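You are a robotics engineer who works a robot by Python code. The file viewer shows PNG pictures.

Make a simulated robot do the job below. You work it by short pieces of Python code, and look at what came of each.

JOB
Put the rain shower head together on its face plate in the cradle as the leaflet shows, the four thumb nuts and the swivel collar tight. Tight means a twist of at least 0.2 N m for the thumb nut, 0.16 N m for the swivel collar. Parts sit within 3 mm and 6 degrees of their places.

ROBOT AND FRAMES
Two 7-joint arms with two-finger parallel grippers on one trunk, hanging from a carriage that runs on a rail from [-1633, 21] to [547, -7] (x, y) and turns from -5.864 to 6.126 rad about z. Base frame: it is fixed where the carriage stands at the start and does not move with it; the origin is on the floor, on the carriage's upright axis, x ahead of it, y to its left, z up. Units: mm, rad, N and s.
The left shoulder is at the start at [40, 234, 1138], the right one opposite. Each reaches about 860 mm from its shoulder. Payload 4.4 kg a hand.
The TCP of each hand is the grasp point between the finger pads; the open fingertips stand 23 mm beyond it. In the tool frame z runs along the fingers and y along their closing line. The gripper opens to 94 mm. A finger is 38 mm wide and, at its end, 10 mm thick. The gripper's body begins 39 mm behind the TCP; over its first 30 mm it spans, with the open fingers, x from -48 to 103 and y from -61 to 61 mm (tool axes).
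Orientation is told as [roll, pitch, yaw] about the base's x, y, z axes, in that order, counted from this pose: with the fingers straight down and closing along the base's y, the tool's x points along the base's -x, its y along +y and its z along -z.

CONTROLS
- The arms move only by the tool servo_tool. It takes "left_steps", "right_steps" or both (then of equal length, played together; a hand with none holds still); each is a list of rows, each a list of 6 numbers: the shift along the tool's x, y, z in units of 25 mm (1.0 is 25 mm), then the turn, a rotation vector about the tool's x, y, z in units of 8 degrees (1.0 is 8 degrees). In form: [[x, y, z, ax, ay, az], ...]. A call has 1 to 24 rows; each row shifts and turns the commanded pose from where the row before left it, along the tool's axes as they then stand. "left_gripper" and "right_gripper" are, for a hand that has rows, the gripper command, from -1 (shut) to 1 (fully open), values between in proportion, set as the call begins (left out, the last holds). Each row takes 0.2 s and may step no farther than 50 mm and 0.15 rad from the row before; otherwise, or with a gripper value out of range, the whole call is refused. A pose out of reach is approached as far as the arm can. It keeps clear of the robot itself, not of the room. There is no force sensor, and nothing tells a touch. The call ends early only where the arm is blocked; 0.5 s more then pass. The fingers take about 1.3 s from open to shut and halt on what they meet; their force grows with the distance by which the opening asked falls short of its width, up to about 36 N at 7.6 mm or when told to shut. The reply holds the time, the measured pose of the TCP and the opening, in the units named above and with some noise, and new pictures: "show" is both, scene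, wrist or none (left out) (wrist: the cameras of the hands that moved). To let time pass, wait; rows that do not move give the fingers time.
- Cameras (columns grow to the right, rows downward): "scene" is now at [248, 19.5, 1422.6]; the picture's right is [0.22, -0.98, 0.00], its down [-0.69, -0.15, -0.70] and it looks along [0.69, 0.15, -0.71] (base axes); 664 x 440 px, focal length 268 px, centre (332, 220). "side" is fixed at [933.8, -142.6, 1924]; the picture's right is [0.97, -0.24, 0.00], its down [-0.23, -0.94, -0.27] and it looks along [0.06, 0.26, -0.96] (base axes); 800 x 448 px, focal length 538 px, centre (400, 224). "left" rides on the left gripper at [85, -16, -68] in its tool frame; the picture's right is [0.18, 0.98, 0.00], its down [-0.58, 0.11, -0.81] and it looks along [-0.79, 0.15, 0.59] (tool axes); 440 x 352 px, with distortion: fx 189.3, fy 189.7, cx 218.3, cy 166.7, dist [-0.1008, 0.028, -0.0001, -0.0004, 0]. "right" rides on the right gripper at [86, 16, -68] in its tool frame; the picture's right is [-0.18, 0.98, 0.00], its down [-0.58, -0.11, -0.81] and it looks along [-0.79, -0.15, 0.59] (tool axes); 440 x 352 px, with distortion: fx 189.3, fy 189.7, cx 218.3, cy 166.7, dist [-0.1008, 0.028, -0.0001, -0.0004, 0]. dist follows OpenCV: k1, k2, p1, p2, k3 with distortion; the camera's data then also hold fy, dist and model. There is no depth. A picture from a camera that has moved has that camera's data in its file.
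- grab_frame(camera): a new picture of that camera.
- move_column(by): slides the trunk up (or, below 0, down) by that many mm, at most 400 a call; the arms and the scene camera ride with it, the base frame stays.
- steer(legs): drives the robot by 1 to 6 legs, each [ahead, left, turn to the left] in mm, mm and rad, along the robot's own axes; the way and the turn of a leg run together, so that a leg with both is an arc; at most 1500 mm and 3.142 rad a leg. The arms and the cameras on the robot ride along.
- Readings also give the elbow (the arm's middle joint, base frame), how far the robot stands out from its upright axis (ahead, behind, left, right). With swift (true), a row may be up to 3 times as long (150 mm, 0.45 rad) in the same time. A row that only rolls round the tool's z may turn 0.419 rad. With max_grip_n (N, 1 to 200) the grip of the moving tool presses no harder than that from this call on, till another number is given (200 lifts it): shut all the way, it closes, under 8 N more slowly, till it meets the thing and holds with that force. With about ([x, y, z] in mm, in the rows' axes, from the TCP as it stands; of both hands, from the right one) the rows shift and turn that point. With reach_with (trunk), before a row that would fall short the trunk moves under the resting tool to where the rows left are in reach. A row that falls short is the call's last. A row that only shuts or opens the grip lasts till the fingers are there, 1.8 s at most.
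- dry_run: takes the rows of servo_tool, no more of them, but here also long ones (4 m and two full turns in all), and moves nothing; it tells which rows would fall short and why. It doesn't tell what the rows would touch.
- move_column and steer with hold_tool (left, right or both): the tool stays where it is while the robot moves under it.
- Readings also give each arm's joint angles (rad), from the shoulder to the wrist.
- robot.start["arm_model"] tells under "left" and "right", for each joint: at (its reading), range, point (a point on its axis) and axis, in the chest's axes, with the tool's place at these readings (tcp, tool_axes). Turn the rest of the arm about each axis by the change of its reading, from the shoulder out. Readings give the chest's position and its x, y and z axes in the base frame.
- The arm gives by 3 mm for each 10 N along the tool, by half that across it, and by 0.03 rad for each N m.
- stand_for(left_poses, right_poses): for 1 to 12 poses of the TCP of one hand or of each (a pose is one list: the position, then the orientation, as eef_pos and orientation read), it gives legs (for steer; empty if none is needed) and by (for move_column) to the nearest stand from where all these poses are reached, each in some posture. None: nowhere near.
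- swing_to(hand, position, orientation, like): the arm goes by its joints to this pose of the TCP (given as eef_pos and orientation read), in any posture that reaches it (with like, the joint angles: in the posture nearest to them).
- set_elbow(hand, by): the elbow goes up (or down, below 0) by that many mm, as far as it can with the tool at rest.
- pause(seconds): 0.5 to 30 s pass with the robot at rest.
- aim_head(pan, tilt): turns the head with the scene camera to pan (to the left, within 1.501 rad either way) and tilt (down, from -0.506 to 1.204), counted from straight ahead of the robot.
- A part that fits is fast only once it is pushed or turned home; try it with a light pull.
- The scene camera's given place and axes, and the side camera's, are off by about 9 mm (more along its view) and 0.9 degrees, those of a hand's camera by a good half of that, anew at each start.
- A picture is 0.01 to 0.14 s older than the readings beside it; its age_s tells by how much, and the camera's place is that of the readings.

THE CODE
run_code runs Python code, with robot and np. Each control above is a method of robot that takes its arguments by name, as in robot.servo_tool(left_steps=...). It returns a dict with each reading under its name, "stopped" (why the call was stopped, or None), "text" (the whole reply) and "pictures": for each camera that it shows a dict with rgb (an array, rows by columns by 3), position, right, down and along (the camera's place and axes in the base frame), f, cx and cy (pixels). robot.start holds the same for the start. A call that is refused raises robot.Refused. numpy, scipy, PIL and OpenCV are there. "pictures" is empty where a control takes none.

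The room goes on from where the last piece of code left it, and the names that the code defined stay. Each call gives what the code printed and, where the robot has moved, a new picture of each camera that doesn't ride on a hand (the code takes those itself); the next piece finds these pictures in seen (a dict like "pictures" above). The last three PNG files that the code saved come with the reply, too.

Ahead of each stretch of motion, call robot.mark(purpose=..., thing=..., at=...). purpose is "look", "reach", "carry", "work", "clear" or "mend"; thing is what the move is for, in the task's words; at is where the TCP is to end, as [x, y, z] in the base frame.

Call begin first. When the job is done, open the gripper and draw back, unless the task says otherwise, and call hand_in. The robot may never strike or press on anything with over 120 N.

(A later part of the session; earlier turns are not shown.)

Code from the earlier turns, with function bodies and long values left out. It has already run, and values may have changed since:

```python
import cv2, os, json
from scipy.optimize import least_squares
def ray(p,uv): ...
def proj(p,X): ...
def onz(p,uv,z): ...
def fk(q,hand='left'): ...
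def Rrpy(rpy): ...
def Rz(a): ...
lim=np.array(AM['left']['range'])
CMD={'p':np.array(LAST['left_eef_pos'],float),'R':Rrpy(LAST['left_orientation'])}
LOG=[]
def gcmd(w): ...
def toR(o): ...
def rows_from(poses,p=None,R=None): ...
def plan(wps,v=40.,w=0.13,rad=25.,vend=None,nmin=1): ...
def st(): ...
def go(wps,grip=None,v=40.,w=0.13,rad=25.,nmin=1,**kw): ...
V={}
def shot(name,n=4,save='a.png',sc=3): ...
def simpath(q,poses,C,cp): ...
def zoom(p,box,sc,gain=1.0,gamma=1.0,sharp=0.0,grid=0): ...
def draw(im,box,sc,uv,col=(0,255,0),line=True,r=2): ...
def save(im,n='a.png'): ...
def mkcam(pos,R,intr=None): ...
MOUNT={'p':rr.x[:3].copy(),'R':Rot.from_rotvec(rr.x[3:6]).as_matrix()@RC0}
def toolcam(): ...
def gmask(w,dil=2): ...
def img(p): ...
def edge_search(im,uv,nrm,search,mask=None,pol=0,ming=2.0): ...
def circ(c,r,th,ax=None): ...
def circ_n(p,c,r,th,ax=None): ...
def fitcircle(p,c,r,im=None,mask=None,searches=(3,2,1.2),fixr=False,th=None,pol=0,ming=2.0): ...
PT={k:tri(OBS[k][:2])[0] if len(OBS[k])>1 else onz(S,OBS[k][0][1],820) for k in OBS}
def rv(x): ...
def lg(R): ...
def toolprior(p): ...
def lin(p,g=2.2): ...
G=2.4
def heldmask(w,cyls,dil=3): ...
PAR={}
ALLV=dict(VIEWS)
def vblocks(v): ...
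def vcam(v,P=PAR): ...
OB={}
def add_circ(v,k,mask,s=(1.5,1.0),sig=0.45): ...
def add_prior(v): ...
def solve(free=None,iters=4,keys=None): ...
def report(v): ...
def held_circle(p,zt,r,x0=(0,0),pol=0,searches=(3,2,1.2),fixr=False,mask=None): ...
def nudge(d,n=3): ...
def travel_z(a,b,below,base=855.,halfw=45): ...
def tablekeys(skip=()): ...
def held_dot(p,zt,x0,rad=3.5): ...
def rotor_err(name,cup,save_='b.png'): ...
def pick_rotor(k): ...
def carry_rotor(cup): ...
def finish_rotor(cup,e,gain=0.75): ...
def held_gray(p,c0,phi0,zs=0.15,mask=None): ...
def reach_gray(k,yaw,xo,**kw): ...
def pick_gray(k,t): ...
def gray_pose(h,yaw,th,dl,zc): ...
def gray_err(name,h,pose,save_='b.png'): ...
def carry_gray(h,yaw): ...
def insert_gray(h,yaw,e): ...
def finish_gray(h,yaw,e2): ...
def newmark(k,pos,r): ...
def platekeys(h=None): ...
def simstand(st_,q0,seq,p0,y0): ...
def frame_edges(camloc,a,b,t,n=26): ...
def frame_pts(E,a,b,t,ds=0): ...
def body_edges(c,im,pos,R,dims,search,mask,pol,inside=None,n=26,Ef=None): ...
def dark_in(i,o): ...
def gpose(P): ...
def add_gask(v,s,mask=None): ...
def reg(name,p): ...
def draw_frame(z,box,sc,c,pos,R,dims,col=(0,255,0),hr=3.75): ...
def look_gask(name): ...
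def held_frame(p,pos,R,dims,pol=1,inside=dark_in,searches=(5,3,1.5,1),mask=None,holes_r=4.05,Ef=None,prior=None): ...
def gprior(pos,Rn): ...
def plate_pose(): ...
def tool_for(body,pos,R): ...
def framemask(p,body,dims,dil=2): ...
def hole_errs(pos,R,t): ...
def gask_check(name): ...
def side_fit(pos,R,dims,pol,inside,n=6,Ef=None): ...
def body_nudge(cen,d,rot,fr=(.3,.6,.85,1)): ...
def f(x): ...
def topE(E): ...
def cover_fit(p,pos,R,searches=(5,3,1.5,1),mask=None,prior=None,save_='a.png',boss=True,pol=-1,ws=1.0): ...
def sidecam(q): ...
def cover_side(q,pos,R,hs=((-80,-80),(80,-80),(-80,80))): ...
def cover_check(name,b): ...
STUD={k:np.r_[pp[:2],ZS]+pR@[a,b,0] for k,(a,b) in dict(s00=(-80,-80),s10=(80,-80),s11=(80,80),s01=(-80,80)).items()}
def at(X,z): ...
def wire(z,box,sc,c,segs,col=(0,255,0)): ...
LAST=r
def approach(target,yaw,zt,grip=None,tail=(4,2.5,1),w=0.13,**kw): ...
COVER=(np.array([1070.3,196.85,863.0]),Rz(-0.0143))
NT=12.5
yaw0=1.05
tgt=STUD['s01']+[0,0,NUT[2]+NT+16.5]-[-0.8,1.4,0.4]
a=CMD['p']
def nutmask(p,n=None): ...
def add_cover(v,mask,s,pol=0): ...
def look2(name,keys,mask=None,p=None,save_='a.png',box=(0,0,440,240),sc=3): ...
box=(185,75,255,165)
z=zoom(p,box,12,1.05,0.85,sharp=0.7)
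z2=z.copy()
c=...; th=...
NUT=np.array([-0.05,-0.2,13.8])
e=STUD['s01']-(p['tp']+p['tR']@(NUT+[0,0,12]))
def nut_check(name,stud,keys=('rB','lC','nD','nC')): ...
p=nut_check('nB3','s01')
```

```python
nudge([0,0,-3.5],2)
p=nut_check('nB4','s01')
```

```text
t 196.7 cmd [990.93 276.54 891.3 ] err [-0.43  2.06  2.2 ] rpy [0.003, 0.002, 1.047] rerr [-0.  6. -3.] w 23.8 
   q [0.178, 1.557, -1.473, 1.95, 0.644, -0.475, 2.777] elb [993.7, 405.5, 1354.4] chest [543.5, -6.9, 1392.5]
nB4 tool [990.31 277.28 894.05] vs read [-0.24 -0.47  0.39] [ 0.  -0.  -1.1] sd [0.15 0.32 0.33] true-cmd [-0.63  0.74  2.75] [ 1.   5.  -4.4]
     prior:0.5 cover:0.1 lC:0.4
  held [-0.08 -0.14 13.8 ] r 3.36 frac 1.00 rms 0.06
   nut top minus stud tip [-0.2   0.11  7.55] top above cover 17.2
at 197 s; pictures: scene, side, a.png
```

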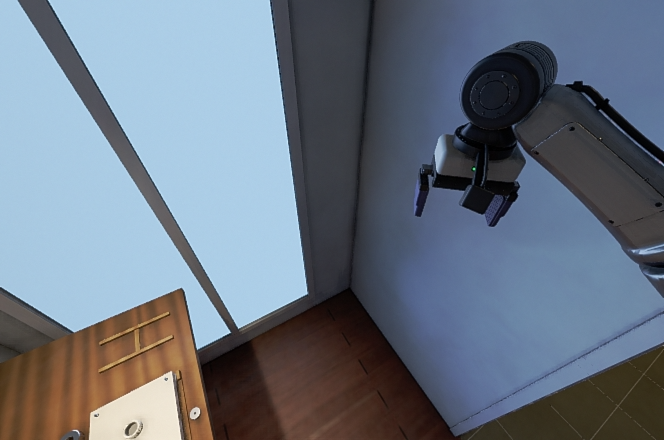

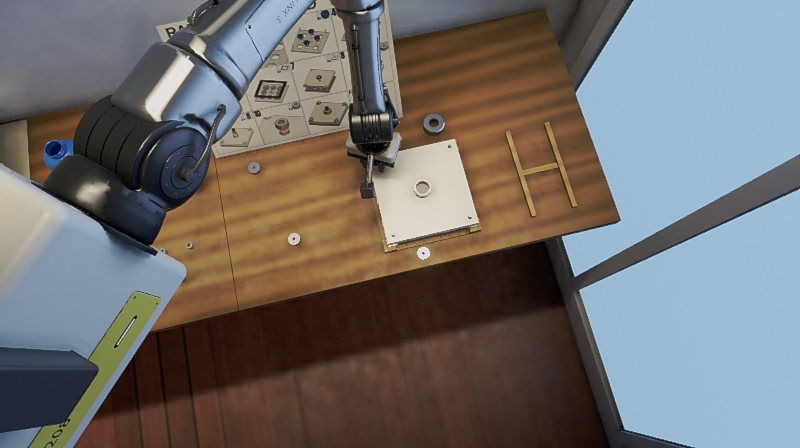

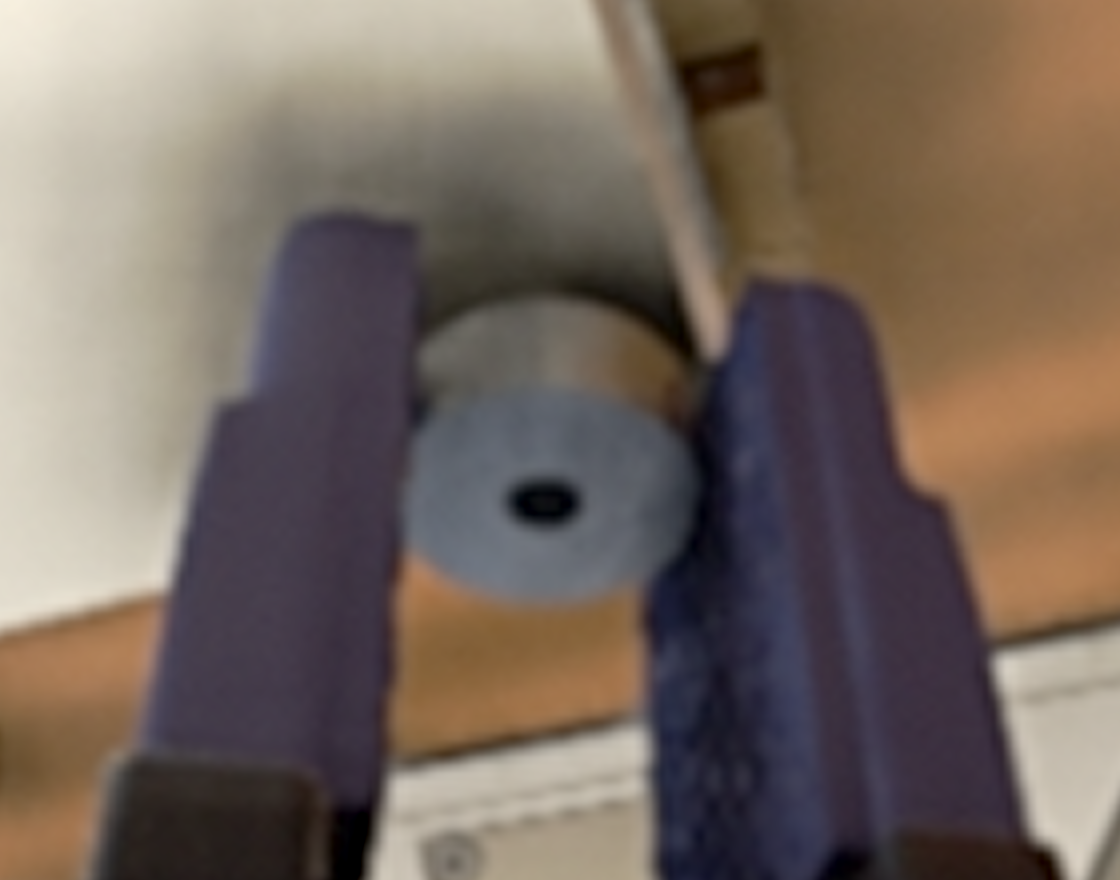

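```python
def ease(tot,mx):
    for n in range(1,60):
        wt=np.array([min(1,(i+1)/2.,(n-i)/2.) for i in range(n)]); s=wt/wt.sum()*tot
        if np.abs(s).max()<=mx: return s
def roll_rows(ang,mx=0.41): return [[0,0,0,0,0,float(np.degrees(a)/8)] for a in ease(ang,mx)]
def play(rows,**kw):
    global LAST
    r=robot.servo_tool(left_steps=rows,**kw); LAST=r
    for w in rows:
        CMD['p']=CMD['p']+CMD['R']@(25*np.array(w[:3],float)); CMD['R']=CMD['R']@rv(np.radians(8*np.array(w[3:],float)))
    LOG.append((r['time'],CMD['p'].copy(),CMD['R'].copy(),np.array(r['left_eef_pos']),np.array(r['left_orientation']),r['left_grip_width'],np.array(r['left_joint angles']),np.array(r['chest position'])))
    if r['stopped']: print('STOPPED',r['stopped'],r['text']); raise RuntimeError('stopped')
    st(); print('   turn left',[v for k,v in r.items() if k.startswith('left joints allow')]); return r
print(robot.dry_run(left_steps=roll_rows(5.65))['text'])
robot.mark(purpose='work',thing='thumb nut',at=[float(STUD['s01'][0]),float(STUD['s01'][1]),889.0])
play(roll_rows(2.8))
p=nut_check('nB5','s01'); save(zoom(p,(0,0,440,240),3),'b.png')
```

```text
every row is in reach
t 198.7 cmd [990.93 276.54 891.3 ] err [-0.73  1.56  1.8 ] rpy [0.002, 0.002, -1.752] rerr [ 2. -0. -2.] w 23.8 
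   q [0.168, 1.555, -1.464, 1.951, 0.627, -0.478, -0.005] elb [994.2, 405.3, 1356.8] chest [543.3, -7.1, 1392.4]
   turn left [[2.967, -2.967]]
nB5 tool [990.77 277.08 893.06] vs read [ 0.68 -0.77  0.21] [-0.1  1.   0.6] sd [0.12 0.08 0.15] true-cmd [-0.16  0.55  1.76] [ 0.7  2.1 -1.6]
     prior:0.6 cover:0.3 rB:0.2 nC:0.4
  held [-0.06 -0.12 13.8 ] r 3.38 frac 1.00 rms 0.08
   nut top minus stud tip [ 0.01 -0.12  6.56] top above cover 16.3
at 199 s; pictures: scene, side, a.png, b.png
```

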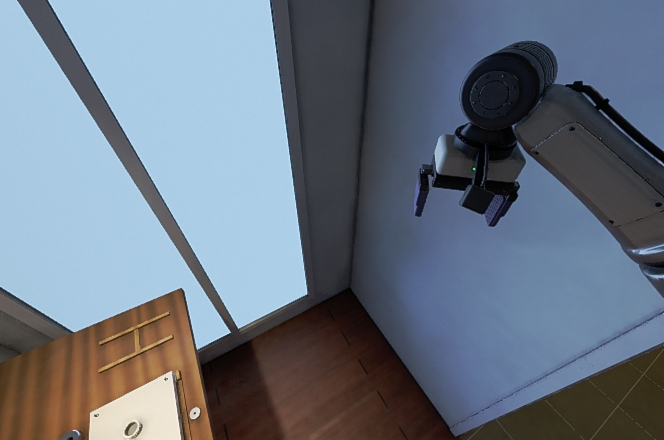

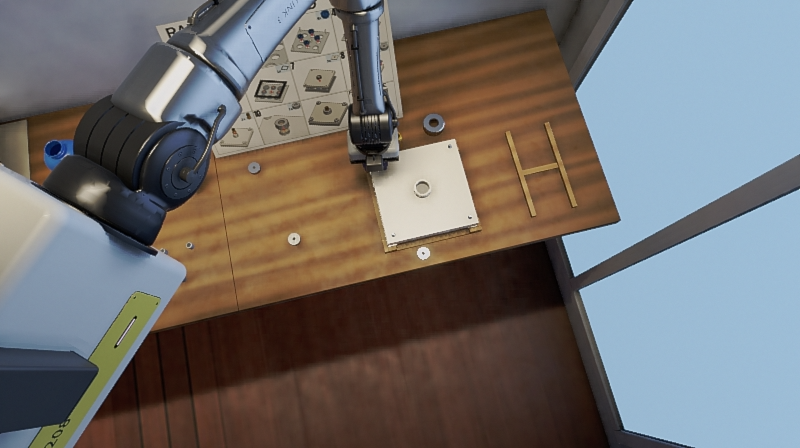

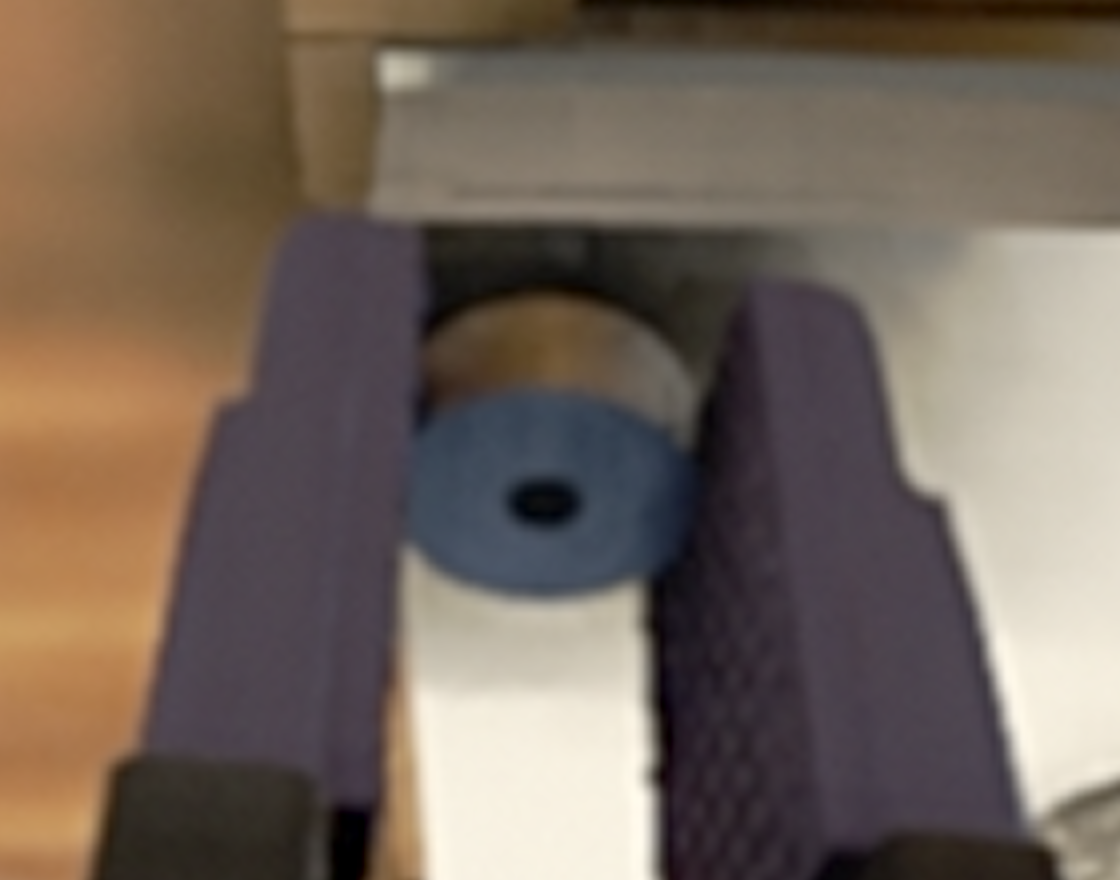

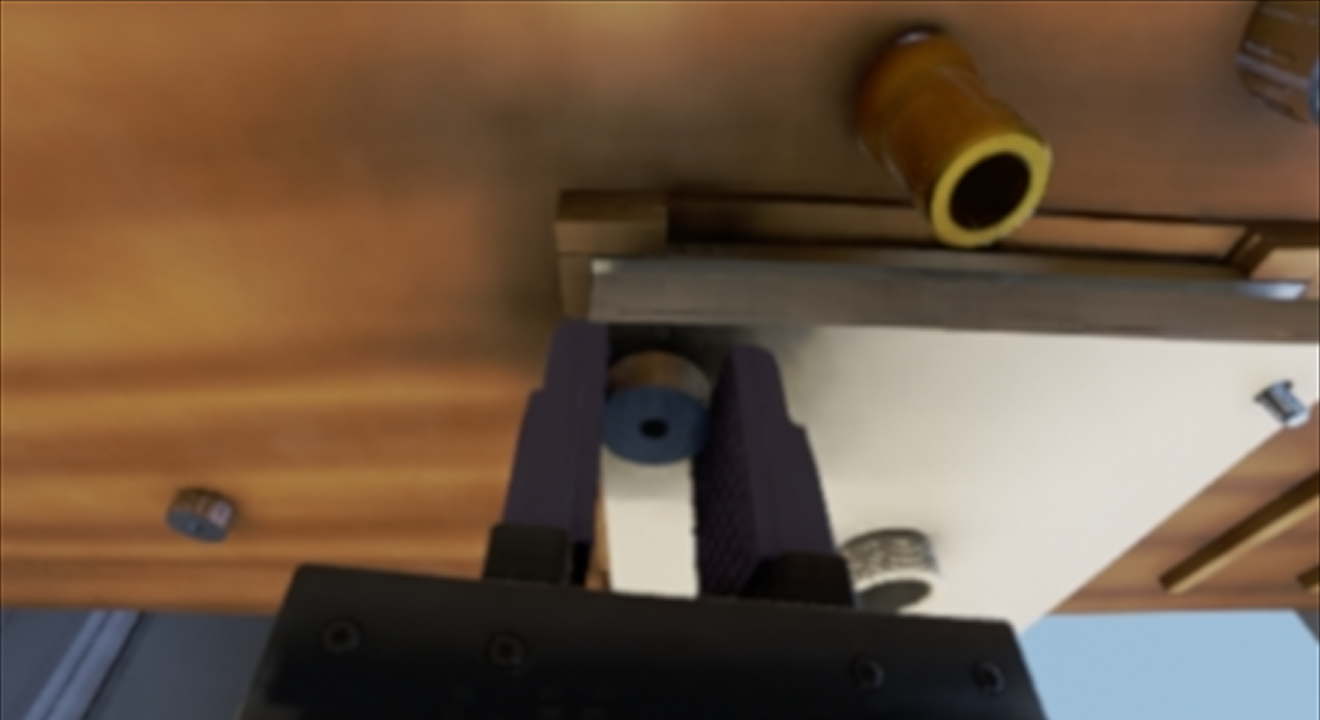

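```python
play(roll_rows(2.88))
p=nut_check('nB6','s01'); save(zoom(p,(0,0,440,240),3),'b.png')
```

```text
t 200.8 cmd [990.93 276.54 891.3 ] err [-0.53  2.16  1.7 ] rpy [-0.001, -0.002, 1.651] rerr [ 2.  1. -2.] w 23.8 
   q [0.164, 1.553, -1.461, 1.95, 0.628, -0.478, -2.889] elb [994.2, 405.3, 1356.8] chest [543.4, -6.8, 1392.4]
   turn left [[0.0, -5.76]]
nB6 tool [990.26 277.71 892.51] vs read [ 0.45 -0.47 -0.4 ] [ 0.  -2.1  0.2] sd [0.12 0.31 0.26] true-cmd [-0.67  1.17  1.21] [ 2.5 -0.8 -2.3]
     prior:0.7 cover:0.2 rB:1.1 lC:0.5
  held [-0.16 -0.13 13.8 ] r 3.38 frac 1.00 rms 0.08
   nut top minus stud tip [-0.22  0.73  6.01] top above cover 15.7
at 201 s; pictures: scene, side, a.png, b.png
```

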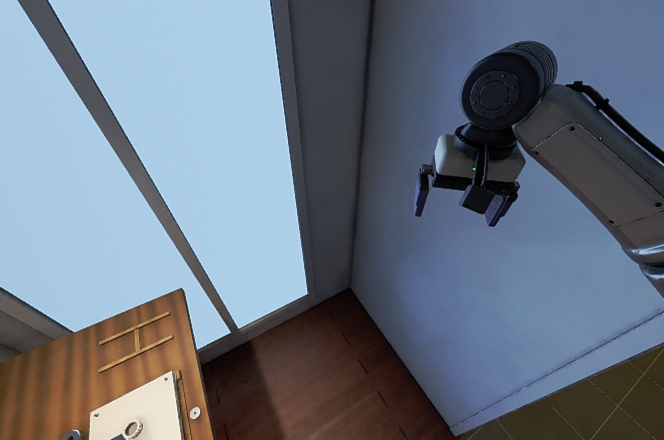

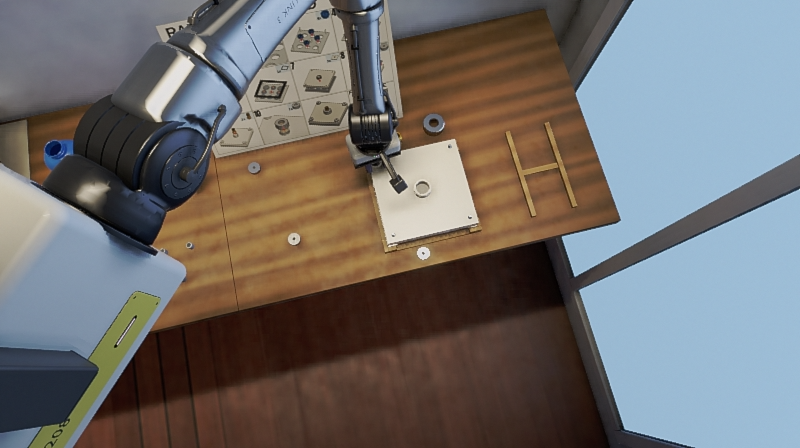

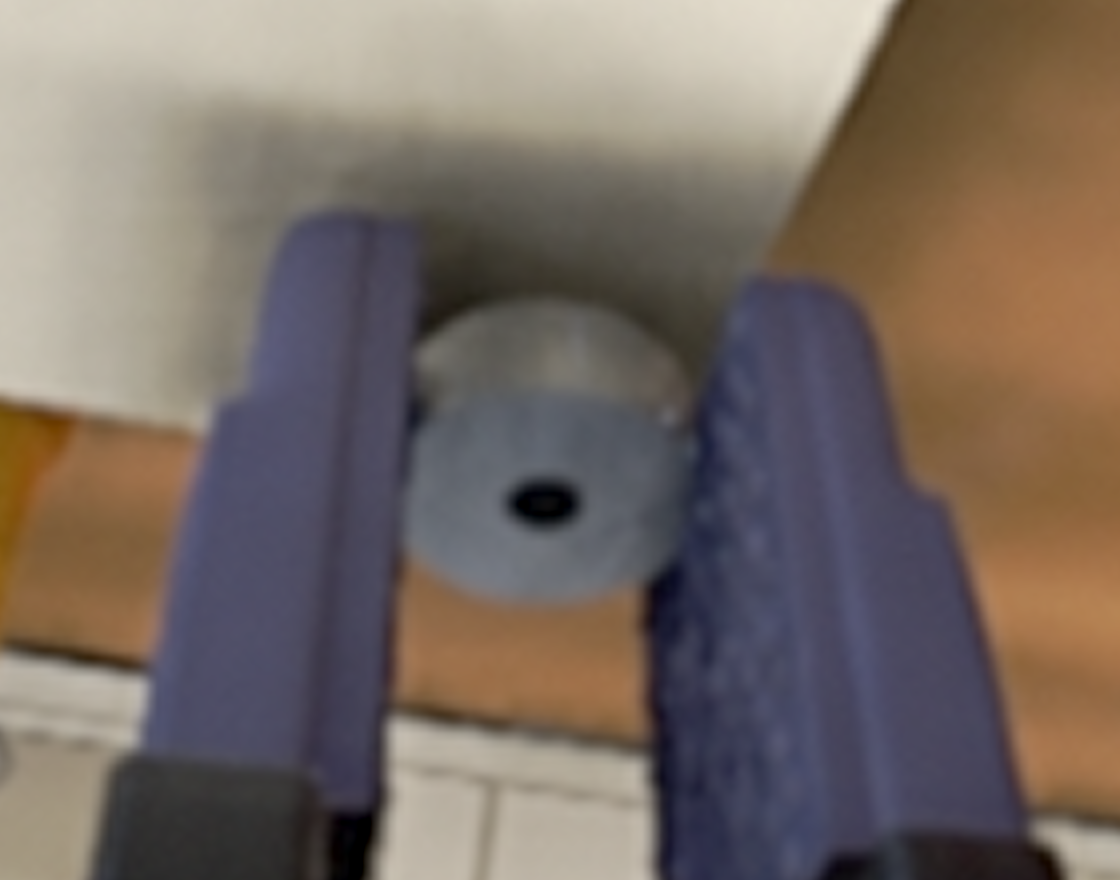

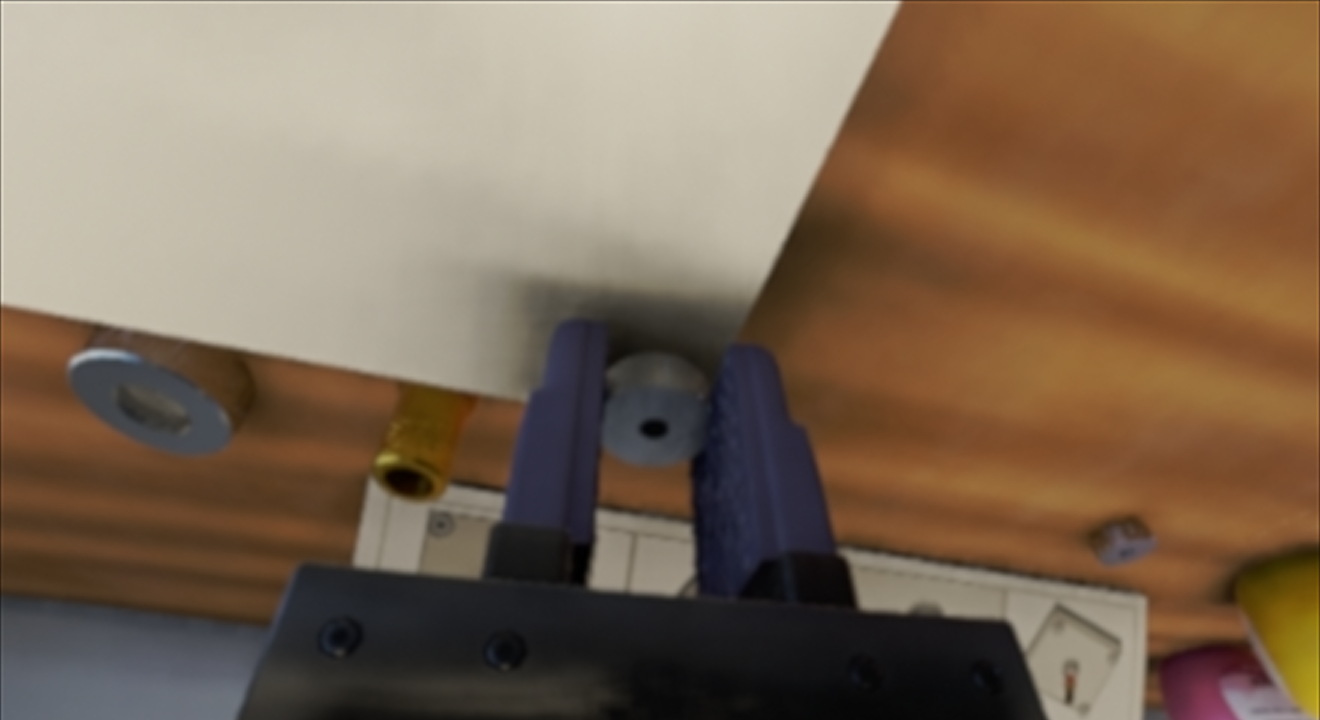

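```python
Z6=[0.,0,0,0,0,0]
def nut_height(p,stud,zt):
    c=dict(p,**toolcam()); o=fitcircle(c,[0,-0.2,zt],3.3,im=lin(p,G),mask=gmask(p['w'],1),searches=(3,1.5,1),ming=0.3,pol=1)
    W=p['tp']+p['tR']@o['c']; C=p['cam']['position']; d=W-C; t=((STUD[stud][:2]-C[:2])@d[:2])/(d[:2]@d[:2]); X=C+t*d
    print('   nut top above cover %.2f  side %.2f  (tool x %.2f y %.2f z %.2f) r %.2f'%(X[2]-863,np.cross(np.r_[d[:2],0]/np.linalg.norm(d[:2]),X-STUD[stud])[2],*(p['tR'].T@(X-p['tp'])),o['r'])); return X[2]-863
HT={}
def hcheck(name,stud,top,keys=('lC',),save_='a.png'):
    p=shot(name,save=None); zt=toolprior(p)[0][2]-863-top
    p=look2(name,list(keys),nutmask(p,[0,-0.2,zt]),p,save_=None); HT[name]=nut_height(p,stud,p['tp'][2]-863-top)
    if save_: save(zoom(p,(150,80,290,190),8,1.1,0.75,sharp=0.7),save_)
    return p
for v in('nB3','nB4','nB5','nB6'): nut_height(V[v],'s01',13.8)
def rewind(ang,dz=0,w=32):
    rows=roll_rows(-ang)
    if dz: rows=[[0,0,dz/25.,0,0,-1.0]]+roll_rows(-ang+np.radians(8))
    return play([Z6]+rows,left_gripper=gcmd(w))
def stroke(ang): return play([Z6]+roll_rows(ang),left_gripper=-1)
rewind(5.72,dz=2.0)
p=hcheck('nB7','s01',16.2,save_='b.png')
stroke(5.72)
p=hcheck('nB8','s01',15.3)
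```

```text
nut top above cover 18.36  side 0.09  (tool x -0.20 y -0.14 z 13.90) r 3.37
   nut top above cover 17.28  side 0.23  (tool x -0.04 y -0.15 z 13.77) r 3.36
   nut top above cover 16.38  side 0.01  (tool x 0.06 y -0.14 z 13.68) r 3.38
   nut top above cover 16.44  side 0.02  (tool x 0.59 y -0.27 z 13.07) r 3.38
t 205.3 cmd [990.94 276.54 889.3 ] err [-0.44  1.86  0.2 ] rpy [0.003, -0.002, 1.09] rerr [3. 4. 0.] w 31.8 
   q [-0.058, 1.546, -1.234, 1.941, 0.648, -0.483, 2.812] elb [986.8, 404.5, 1356.4] chest [543.4, -7.0, 1392.3]
   turn left [[5.76, -0.175]]
nB7 tool [990.57 277.14 890.32] vs read [-0.25 -0.52  0.02] [-0.1  0.1 -0.8] sd [0.14 0.32 0.32] true-cmd [-0.36  0.6   1.02] [ 3.3  3.3 -0.3]
     prior:0.4 cover:0.3 lC:0.4
   nut top above cover 16.45  side 0.26  (tool x 0.01 y 0.19 z 10.87) r 3.37
t 210.0 cmd [990.94 276.54 889.3 ] err [-1.34  0.86 -0.3 ] rpy [0.0, -0.006, 1.651] rerr [ 6.  2. -2.] w 24.0 
   q [0.021, 1.545, -1.316, 1.941, 0.634, -0.483, -2.899] elb [992.6, 403.8, 1352.3] chest [543.5, -7.3, 1392.2]
   turn left [[0.0, -5.934]]
nB8 tool [990.38 276.88 889.5 ] vs read [ 1.05 -0.63  0.13] [-0.8  0.6 -1.5] sd [0.13 0.33 0.27] true-cmd [-0.56  0.34  0.2 ] [ 6.2  2.4 -4.8]
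     prior:0.8 cover:0.2 lC:0.5
   nut top above cover 15.57  side 0.10  (tool x -0.19 y -0.18 z 10.93) r 3.36
at 210 s; pictures: scene, side, b.png, a.png
```

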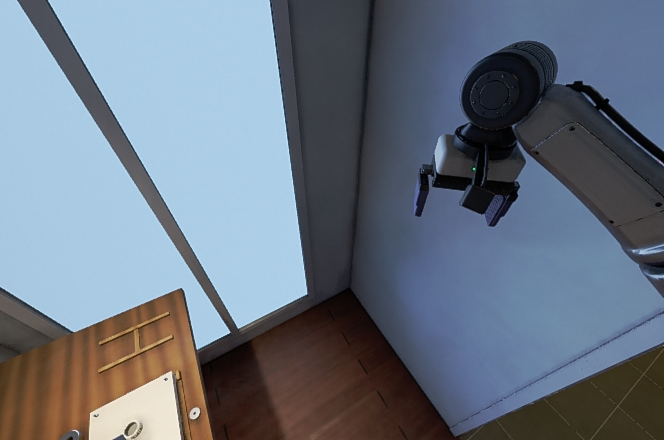

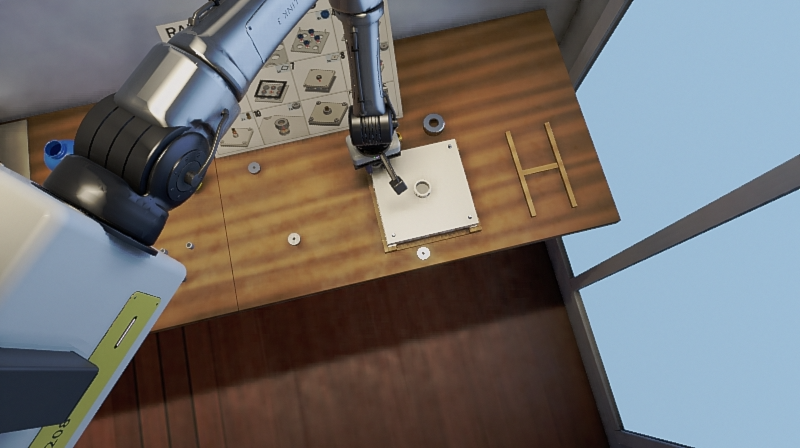

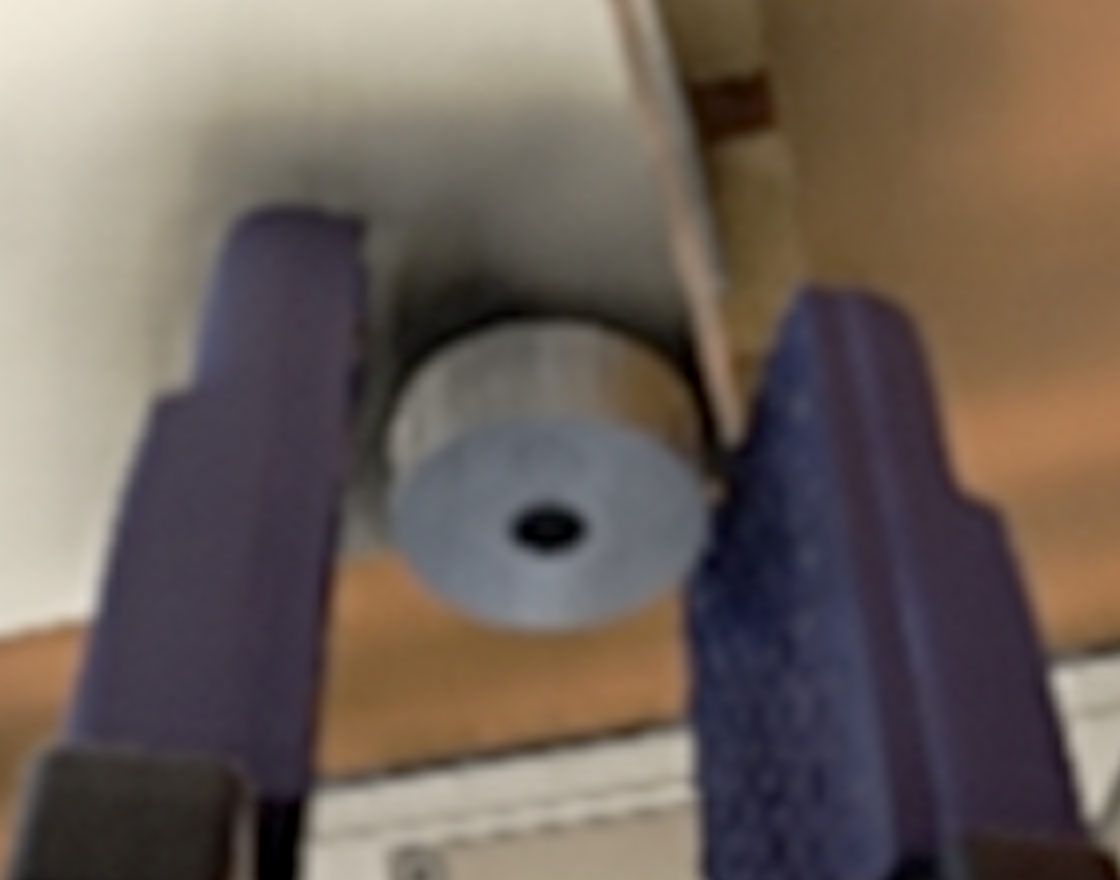

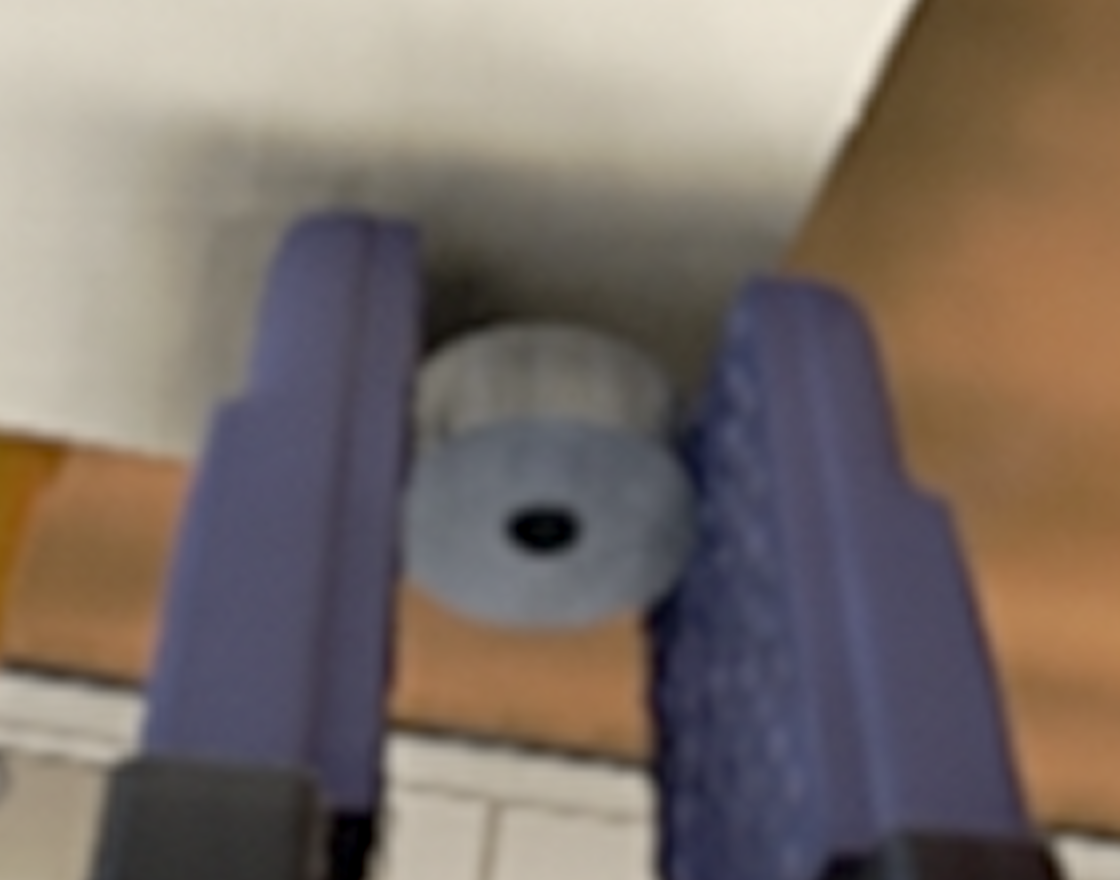

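```python
h=HT['nB8']
for i in range(3):
    rewind(5.72); stroke(5.72)
    p=hcheck('nB9_%d'%i,'s01',h-0.9); h2=HT['nB9_%d'%i]
    lag=1000*lg(Rrpy(LAST['left_orientation'])@CMD['R'].T)[2]
    if h-h2<0.6 or lag>8: print('seated?',h-h2,lag); h=h2; break
    h=h2
```

```text
t 214.4 cmd [990.94 276.54 889.3 ] err [-1.34  0.46 -0.2 ] rpy [0.006, 0.002, 1.084] rerr [ 1.  8. -6.] w 31.7 
   q [-0.171, 1.543, -1.119, 1.937, 0.658, -0.482, 2.791] elb [992.9, 405.6, 1351.9] chest [543.4, -7.0, 1392.3]
   turn left [[5.76, -0.175]]
t 218.6 cmd [990.94 276.54 889.3 ] err [-0.64 -0.64 -0.2 ] rpy [0.0, -0.002, 1.652] rerr [ 2.  2. -1.] w 23.6 
   q [-0.061, 1.543, -1.232, 1.937, 0.637, -0.478, -2.902] elb [990.8, 405.7, 1352.4] chest [543.3, -7.1, 1392.3]
   turn left [[0.0, -5.934]]
nB9_0 tool [990.54 276.6  889.38] vs read [ 0.75  0.28 -0.43] [ 0.1  0.6 -0.2] sd [0.17 0.38 0.34] true-cmd [-0.39  0.06  0.08] [ 2.1  3.3 -1.1]
     prior:0.5 cover:0.2 lC:0.3
   nut top above cover 14.59  side 0.12  (tool x -0.52 y -0.04 z 11.79) r 3.38
t 222.7 cmd [990.94 276.54 889.3 ] err [-0.64  0.06  0.3 ] rpy [0.002, 0.001, 1.094] rerr [0. 4. 4.] w 31.5 
   q [-0.257, 1.543, -1.033, 1.939, 0.644, -0.482, 2.813] elb [991.2, 406.6, 1352.1] chest [543.4, -7.0, 1392.3]
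   turn left [[5.76, -0.175]]
t 226.8 cmd [990.94 276.54 889.3 ] err [-0.54  1.26  0.5 ] rpy [0.0, 0.001, 1.654] rerr [-1.  2.  1.] w 23.8 
   q [-0.117, 1.543, -1.176, 1.937, 0.632, -0.48, -2.897] elb [991.2, 405.7, 1350.6] chest [543.4, -7.0, 1392.3]
   turn left [[0.0, -5.934]]
nB9_1 tool [990.56 276.93 889.47] vs read [ 0.72 -0.41 -0.75] [ 0.1  0.3 -0.3] sd [0.17 0.38 0.34] true-cmd [-0.38  0.4   0.17] [0.5 1.8 0.8]
     prior:0.6 cover:0.1 lC:0.3
   nut top above cover 13.82  side -0.00  (tool x -0.23 y -0.09 z 12.65) r 3.36
t 230.9 cmd [990.94 276.54 889.3 ] err [-0.34  1.56  1.6 ] rpy [0.0, 0.0, 1.091] rerr [-0.  2.  1.] w 31.3 
   q [-0.305, 1.543, -0.983, 1.939, 0.649, -0.482, 2.803] elb [991.2, 407.6, 1350.4] chest [543.5, -7.0, 1392.3]
   turn left [[5.76, -0.175]]
t 235.0 cmd [990.94 276.54 889.3 ] err [-0.74  1.36  0.5 ] rpy [0.003, 0.001, 1.662] rerr [-1.  5.  9.] w 23.4 
   q [-0.148, 1.543, -1.141, 1.939, 0.646, -0.478, -2.904] elb [992.0, 406.7, 1351.8] chest [543.4, -7.0, 1392.4]
   turn left [[0.0, -5.934]]
nB9_2 tool [990.5  276.88 889.76] vs read [0.47 0.14 0.28] [-0.1  0.5 -0.4] sd [0.12 0.29 0.25] true-cmd [-0.43  0.34  0.46] [-1.2  5.   7.2]
     prior:0.3 cover:0.2 lC:0.6
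   nut top above cover 13.39  side 0.01  (tool x -0.30 y -0.19 z 13.38) r 3.34
seated? 0.4339825152942467 8.811930498146232
at 235 s; pictures: scene, side, a.png
```

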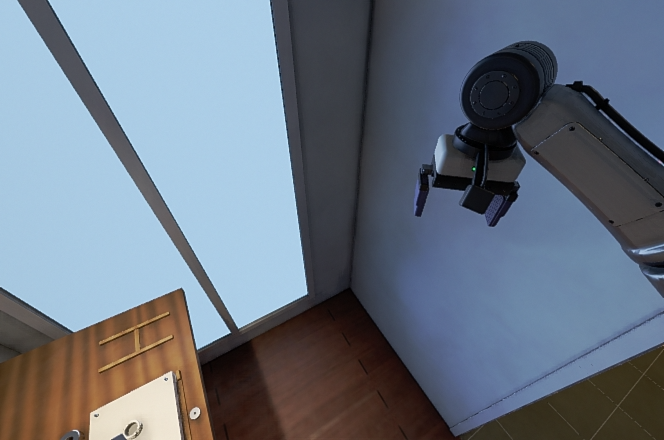

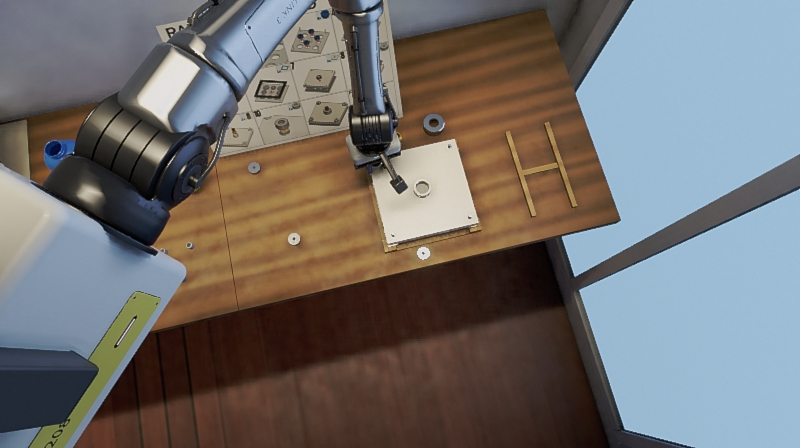

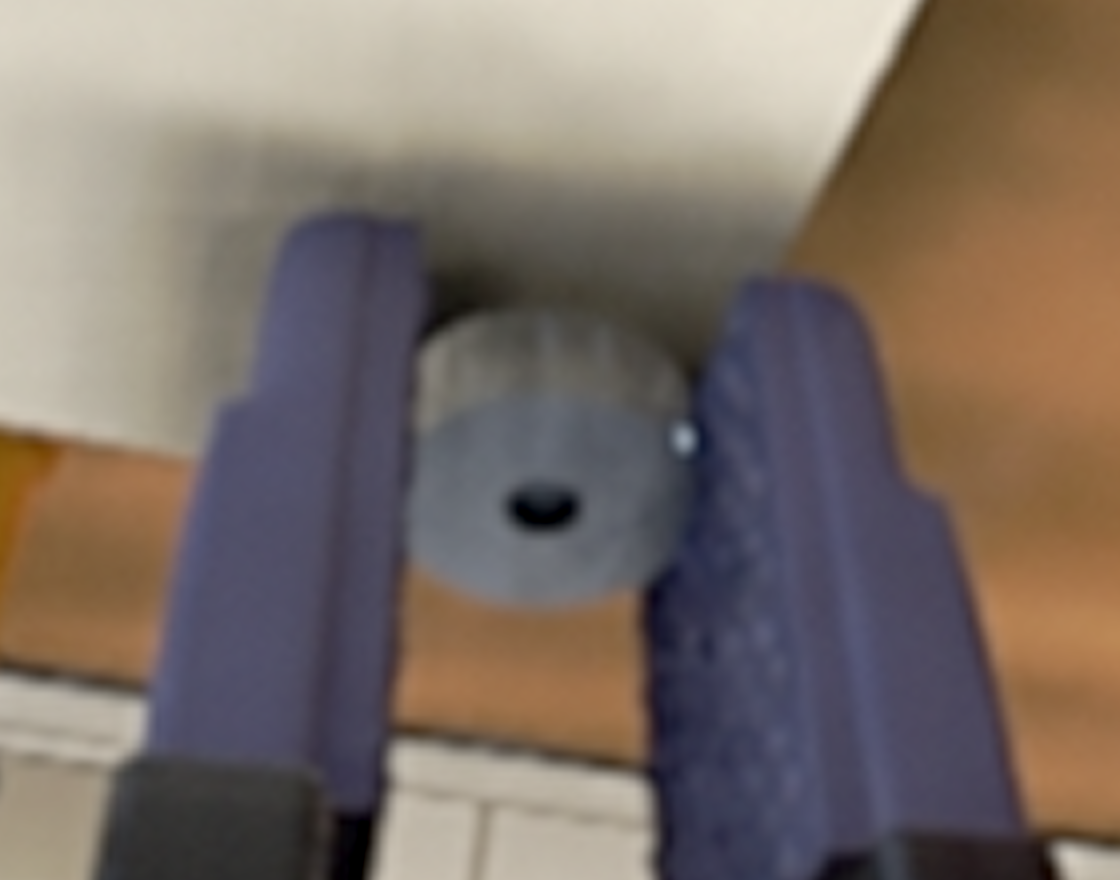

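```python
def rel_rot(p1,p2,mask=None):
    """small motion of the hand between two pictures, from image flow; table plane/cover plane depth"""
    g1=cv2.GaussianBlur(img(p1).mean(2).astype(np.float32),(0,0),0.7); g2=cv2.GaussianBlur(img(p2).mean(2).astype(np.float32),(0,0),0.7)
    g2*=np.median(g1[:170]/np.maximum(g2[:170],1))
    m=heldmask(p1['w'],[(0,0,0,26,24)],dil=5)|gmask(p2['w'],5); m[:4]=1; m[:,:4]=1; m[:,-4:]=1
    gx=cv2.Sobel(g1,cv2.CV_32F,1,0)/8; gy=cv2.Sobel(g1,cv2.CV_32F,0,1)/8
    vv,uu=np.nonzero((np.hypot(gx,gy)>5)&(m==0)); c=p1['cam']; X=[];U=[]
    for u,v in zip(uu,vv):
        o,d=ray(c,(u,v))
        if d[2]>-0.1: continue
        W=o+d*(863-o[2])/d[2]; l=COVER[1].T@(W-COVER[0])
        if max(abs(l[0]),abs(l[1]))>98:
            W=o+d*(822-o[2])/d[2]
            if W[1]>387 and W[0]<1085:
                n=np.array([0,1,-0.62]); W=o+d*((np.array([0,387,820])-o)@n)/(d@n)
        X.append(W);U.append((u,v))
    X=np.array(X);U=np.array(U); I1=g1[U[:,1],U[:,0]]; tp,tR=p1['tp'],p1['tR']; uv0=None
    def pr(x):
        R=rv(x[3:6]/1000)@tR; cc=dict(c); cc.update(mkcam(tp+x[:3]+R@MOUNT['p'],R@MOUNT['R'])); return proj(cc,X)
    d0=U-pr(np.zeros(6))
    from scipy.ndimage import map_coordinates
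    def f(x):
        uv=pr(x)+d0; return np.r_[(map_coordinates(g2,[uv[:,1],uv[:,0]],order=3,mode='nearest')-I1)/3,x[:3]/0.3,x[3:5]/3]
    o=least_squares(f,np.zeros(6),loss='soft_l1',diff_step=None,x_scale=[1,1,1,5,5,5]); print('   hand moved',o.x[:3],'turned mrad',o.x[3:],'n',len(X)); return o.x
def fkerr():
    C=np.array(LAST['chest axes']).T; t,R,_=fk(np.array(LAST['left_joint angles'])); return 1000*lg(C@R@CMD['R'].T)
for l in LOG[-11:]:
    t,R,_=fk(l[6]); print(l[0],l[5],(1000*lg(Rz(-0.748)@R@l[2].T)).round(1),(1000*lg(Rrpy(l[4])@l[2].T)).round(1))
robot.mark(purpose='clear',thing='thumb nut',at=[float(STUD['s01'][0]),float(STUD['s01'][1]),915.0])
play([Z6],left_gripper=gcmd(38))
p=hcheck('nB10','s01',13.2); rel_rot(V['nB9_2'],p); print(fkerr())
```

```text
196.7 23.8 [-0.8  5.8 -2.6] [-0.2  5.6 -3. ]
198.7 23.8 [-0.6  0.4 -0.2] [ 1.6 -0.3 -2. ]
200.8 23.8 [-0.6  2.2 -3.3] [ 2.1  1.2 -2.2]
205.3 31.8 [3.5 6.  2.3] [3.2 3.7 0. ]
210.0 24.0 [ 3.8  2.5 -3.1] [ 6.   2.5 -2.2]
214.4 31.7 [ 2.8  8.5 -5.4] [ 1.   8.2 -6. ]
218.6 23.6 [-0.8  1.9 -0.1] [ 2.   2.2 -1.2]
222.7 31.5 [0.8 3.  6. ] [0.  4.2 4. ]
226.8 23.8 [ 0.9 -0.8  2. ] [-1.   1.9  0.8]
230.9 31.3 [0.1 3.6 1.8] [-0.  2.  1.]
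235.0 23.4 [-4.1  4.2  7.8] [-1.3  4.9  8.8]
t 235.7 cmd [990.94 276.54 889.3 ] err [-0.64  1.46  0.4 ] rpy [0.003, 0.001, 1.653] rerr [-1.  5. -0.] w 38.6 
   q [-0.148, 1.545, -1.141, 1.939, 0.646, -0.478, -2.911] elb [992.0, 406.7, 1351.8] chest [543.4, -7.0, 1392.3]
   turn left [[0.0, -5.934]]
nB10 tool [990.58 276.84 889.85] vs read [ 0.4  -1.04 -0.33] [-0.   0.5 -0.3] sd [0.13 0.31 0.25] true-cmd [-0.35  0.3   0.55] [-1.2  5.6 -1.4]
     prior:0.6 cover:0.2 lC:0.4
   nut top above cover 13.39  side 0.02  (tool x -0.34 y -0.11 z 13.47) r 3.33
   hand moved [0. 0. 0.] turned mrad [0. 0. 0.] n 5278
[-2.69  2.86  0.48]
at 236 s; pictures: scene, side, a.png
```

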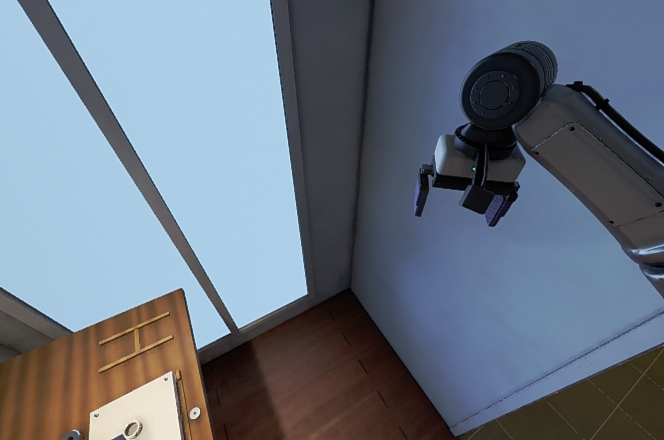

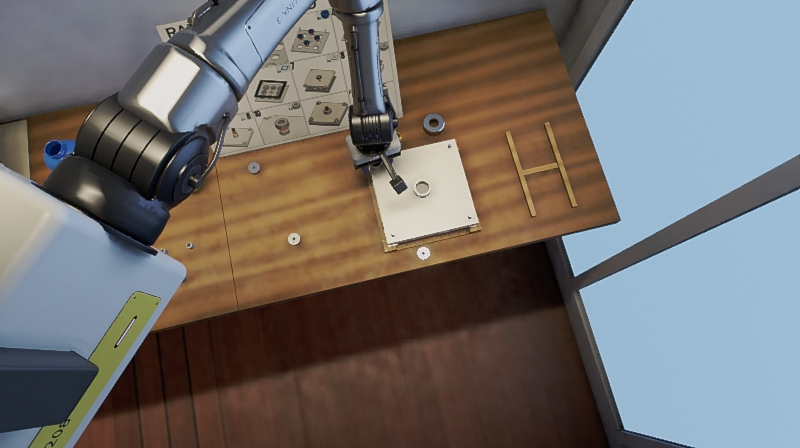

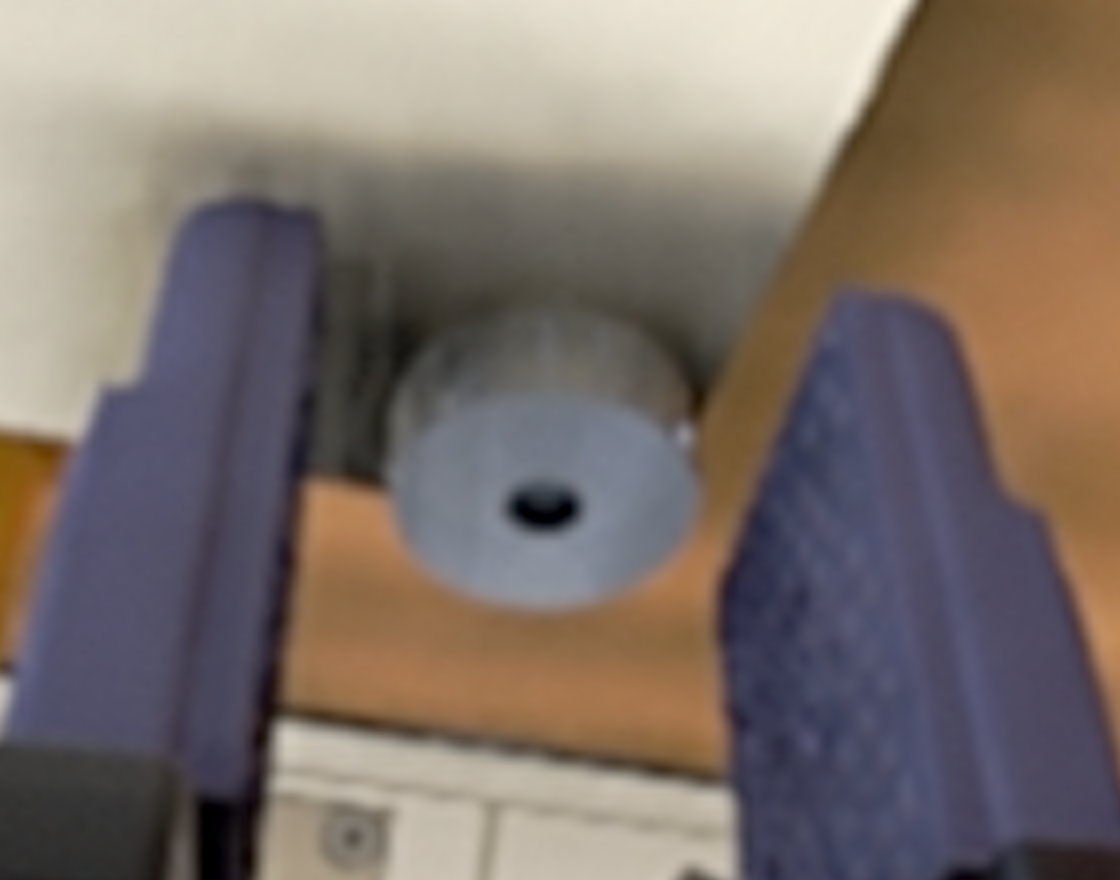

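```python
def yawof(R): return float(np.arctan2(-R[1,0],-R[0,0]))
def trip(b,dyaw,zt,tail=(4,2.5,1),w=0.3,v=38,f0=0.08,tilt=(0,0,0)):
    """rise, cross over while turning by dyaw (any size), sink to b"""
    a=CMD['p'].copy(); b=np.array(b,float); y0=yawof(CMD['R']); Q=lambda y:rv(np.array(tilt,float))@toR(y)
    A=np.r_[a[:2],max(zt,a[2])]; B=np.r_[b[:2],max(zt,b[2]+sum(tail))]; wp=[]
    if A[2]>a[2]+1: wp.append((A,toR(y0+f0*dyaw)))
    else: f0=0
    for t in(1/3,2/3,1): wp.append((A+(B-A)*t,Q(y0+dyaw*(f0+(1-f0)*t))))
    if B[2]>b[2]+sum(tail)+0.5: wp.append((b+[0,0,sum(tail)],Q(y0+dyaw)))
    ps=plan(wp,v=v,w=w,rad=20); z=sum(tail)
    for t in tail: z-=t; ps.append((b+[0,0,z],Q(y0+dyaw)))
    return ps
def show(ps):
    C=np.array(LAST['chest axes']).T; qq,el=simpath(LAST['left_joint angles'],ps,C,np.array(LAST['chest position']))
    print(len(ps),[(*p.round().astype(int).tolist(),round(yawof(R),2)) for p,R in ps]); print('q end',qq[-1],'elbow max y',el[:,1].max().round(),'margin',np.minimum(qq-lim[:,0],lim[:,1]-qq).min(0))
    print(robot.dry_run(left_steps=rows_from(ps[:24]))['text'])
OFF=np.array([-0.6,0.8,0.4])
dy=(-np.pi/2-0.0105)-yawof(CMD['R'])+2*np.pi; print(dy)
ps_=trip(np.r_[PT['nD'][0],PT['nD'][1]-0.9,853]-OFF,dy,914); show(ps_)
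```

```text
3.048703837238353
17 [(991, 277, 901, 1.77), (993, 269, 913, 1.99), (998, 249, 914, 2.28), (1003, 228, 914, 2.56), (1008, 207, 914, 2.85), (1014, 186, 914, 3.13), (1019, 165, 914, -2.86), (1024, 144, 914, -2.58), (1029, 123, 914, -2.29), (1034, 102, 914, -2.01), (1039, 82, 914, -1.73), (1042, 71, 896, -1.58), (1042, 71, 872, -1.58), (1042, 71, 860, -1.58), (1042, 71, 856, -1.58), (1042, 71, 854, -1.58), (1042, 71, 853, -1.58)]
q end [ 0.05  1.03 -0.79  1.77  0.81 -1.1  -0.2 ] elbow max y 406.0 margin [1.   0.97 1.43 0.49 1.98 0.85 0.22]
every row is in reach
at 236 s; pictures: scene, side
```

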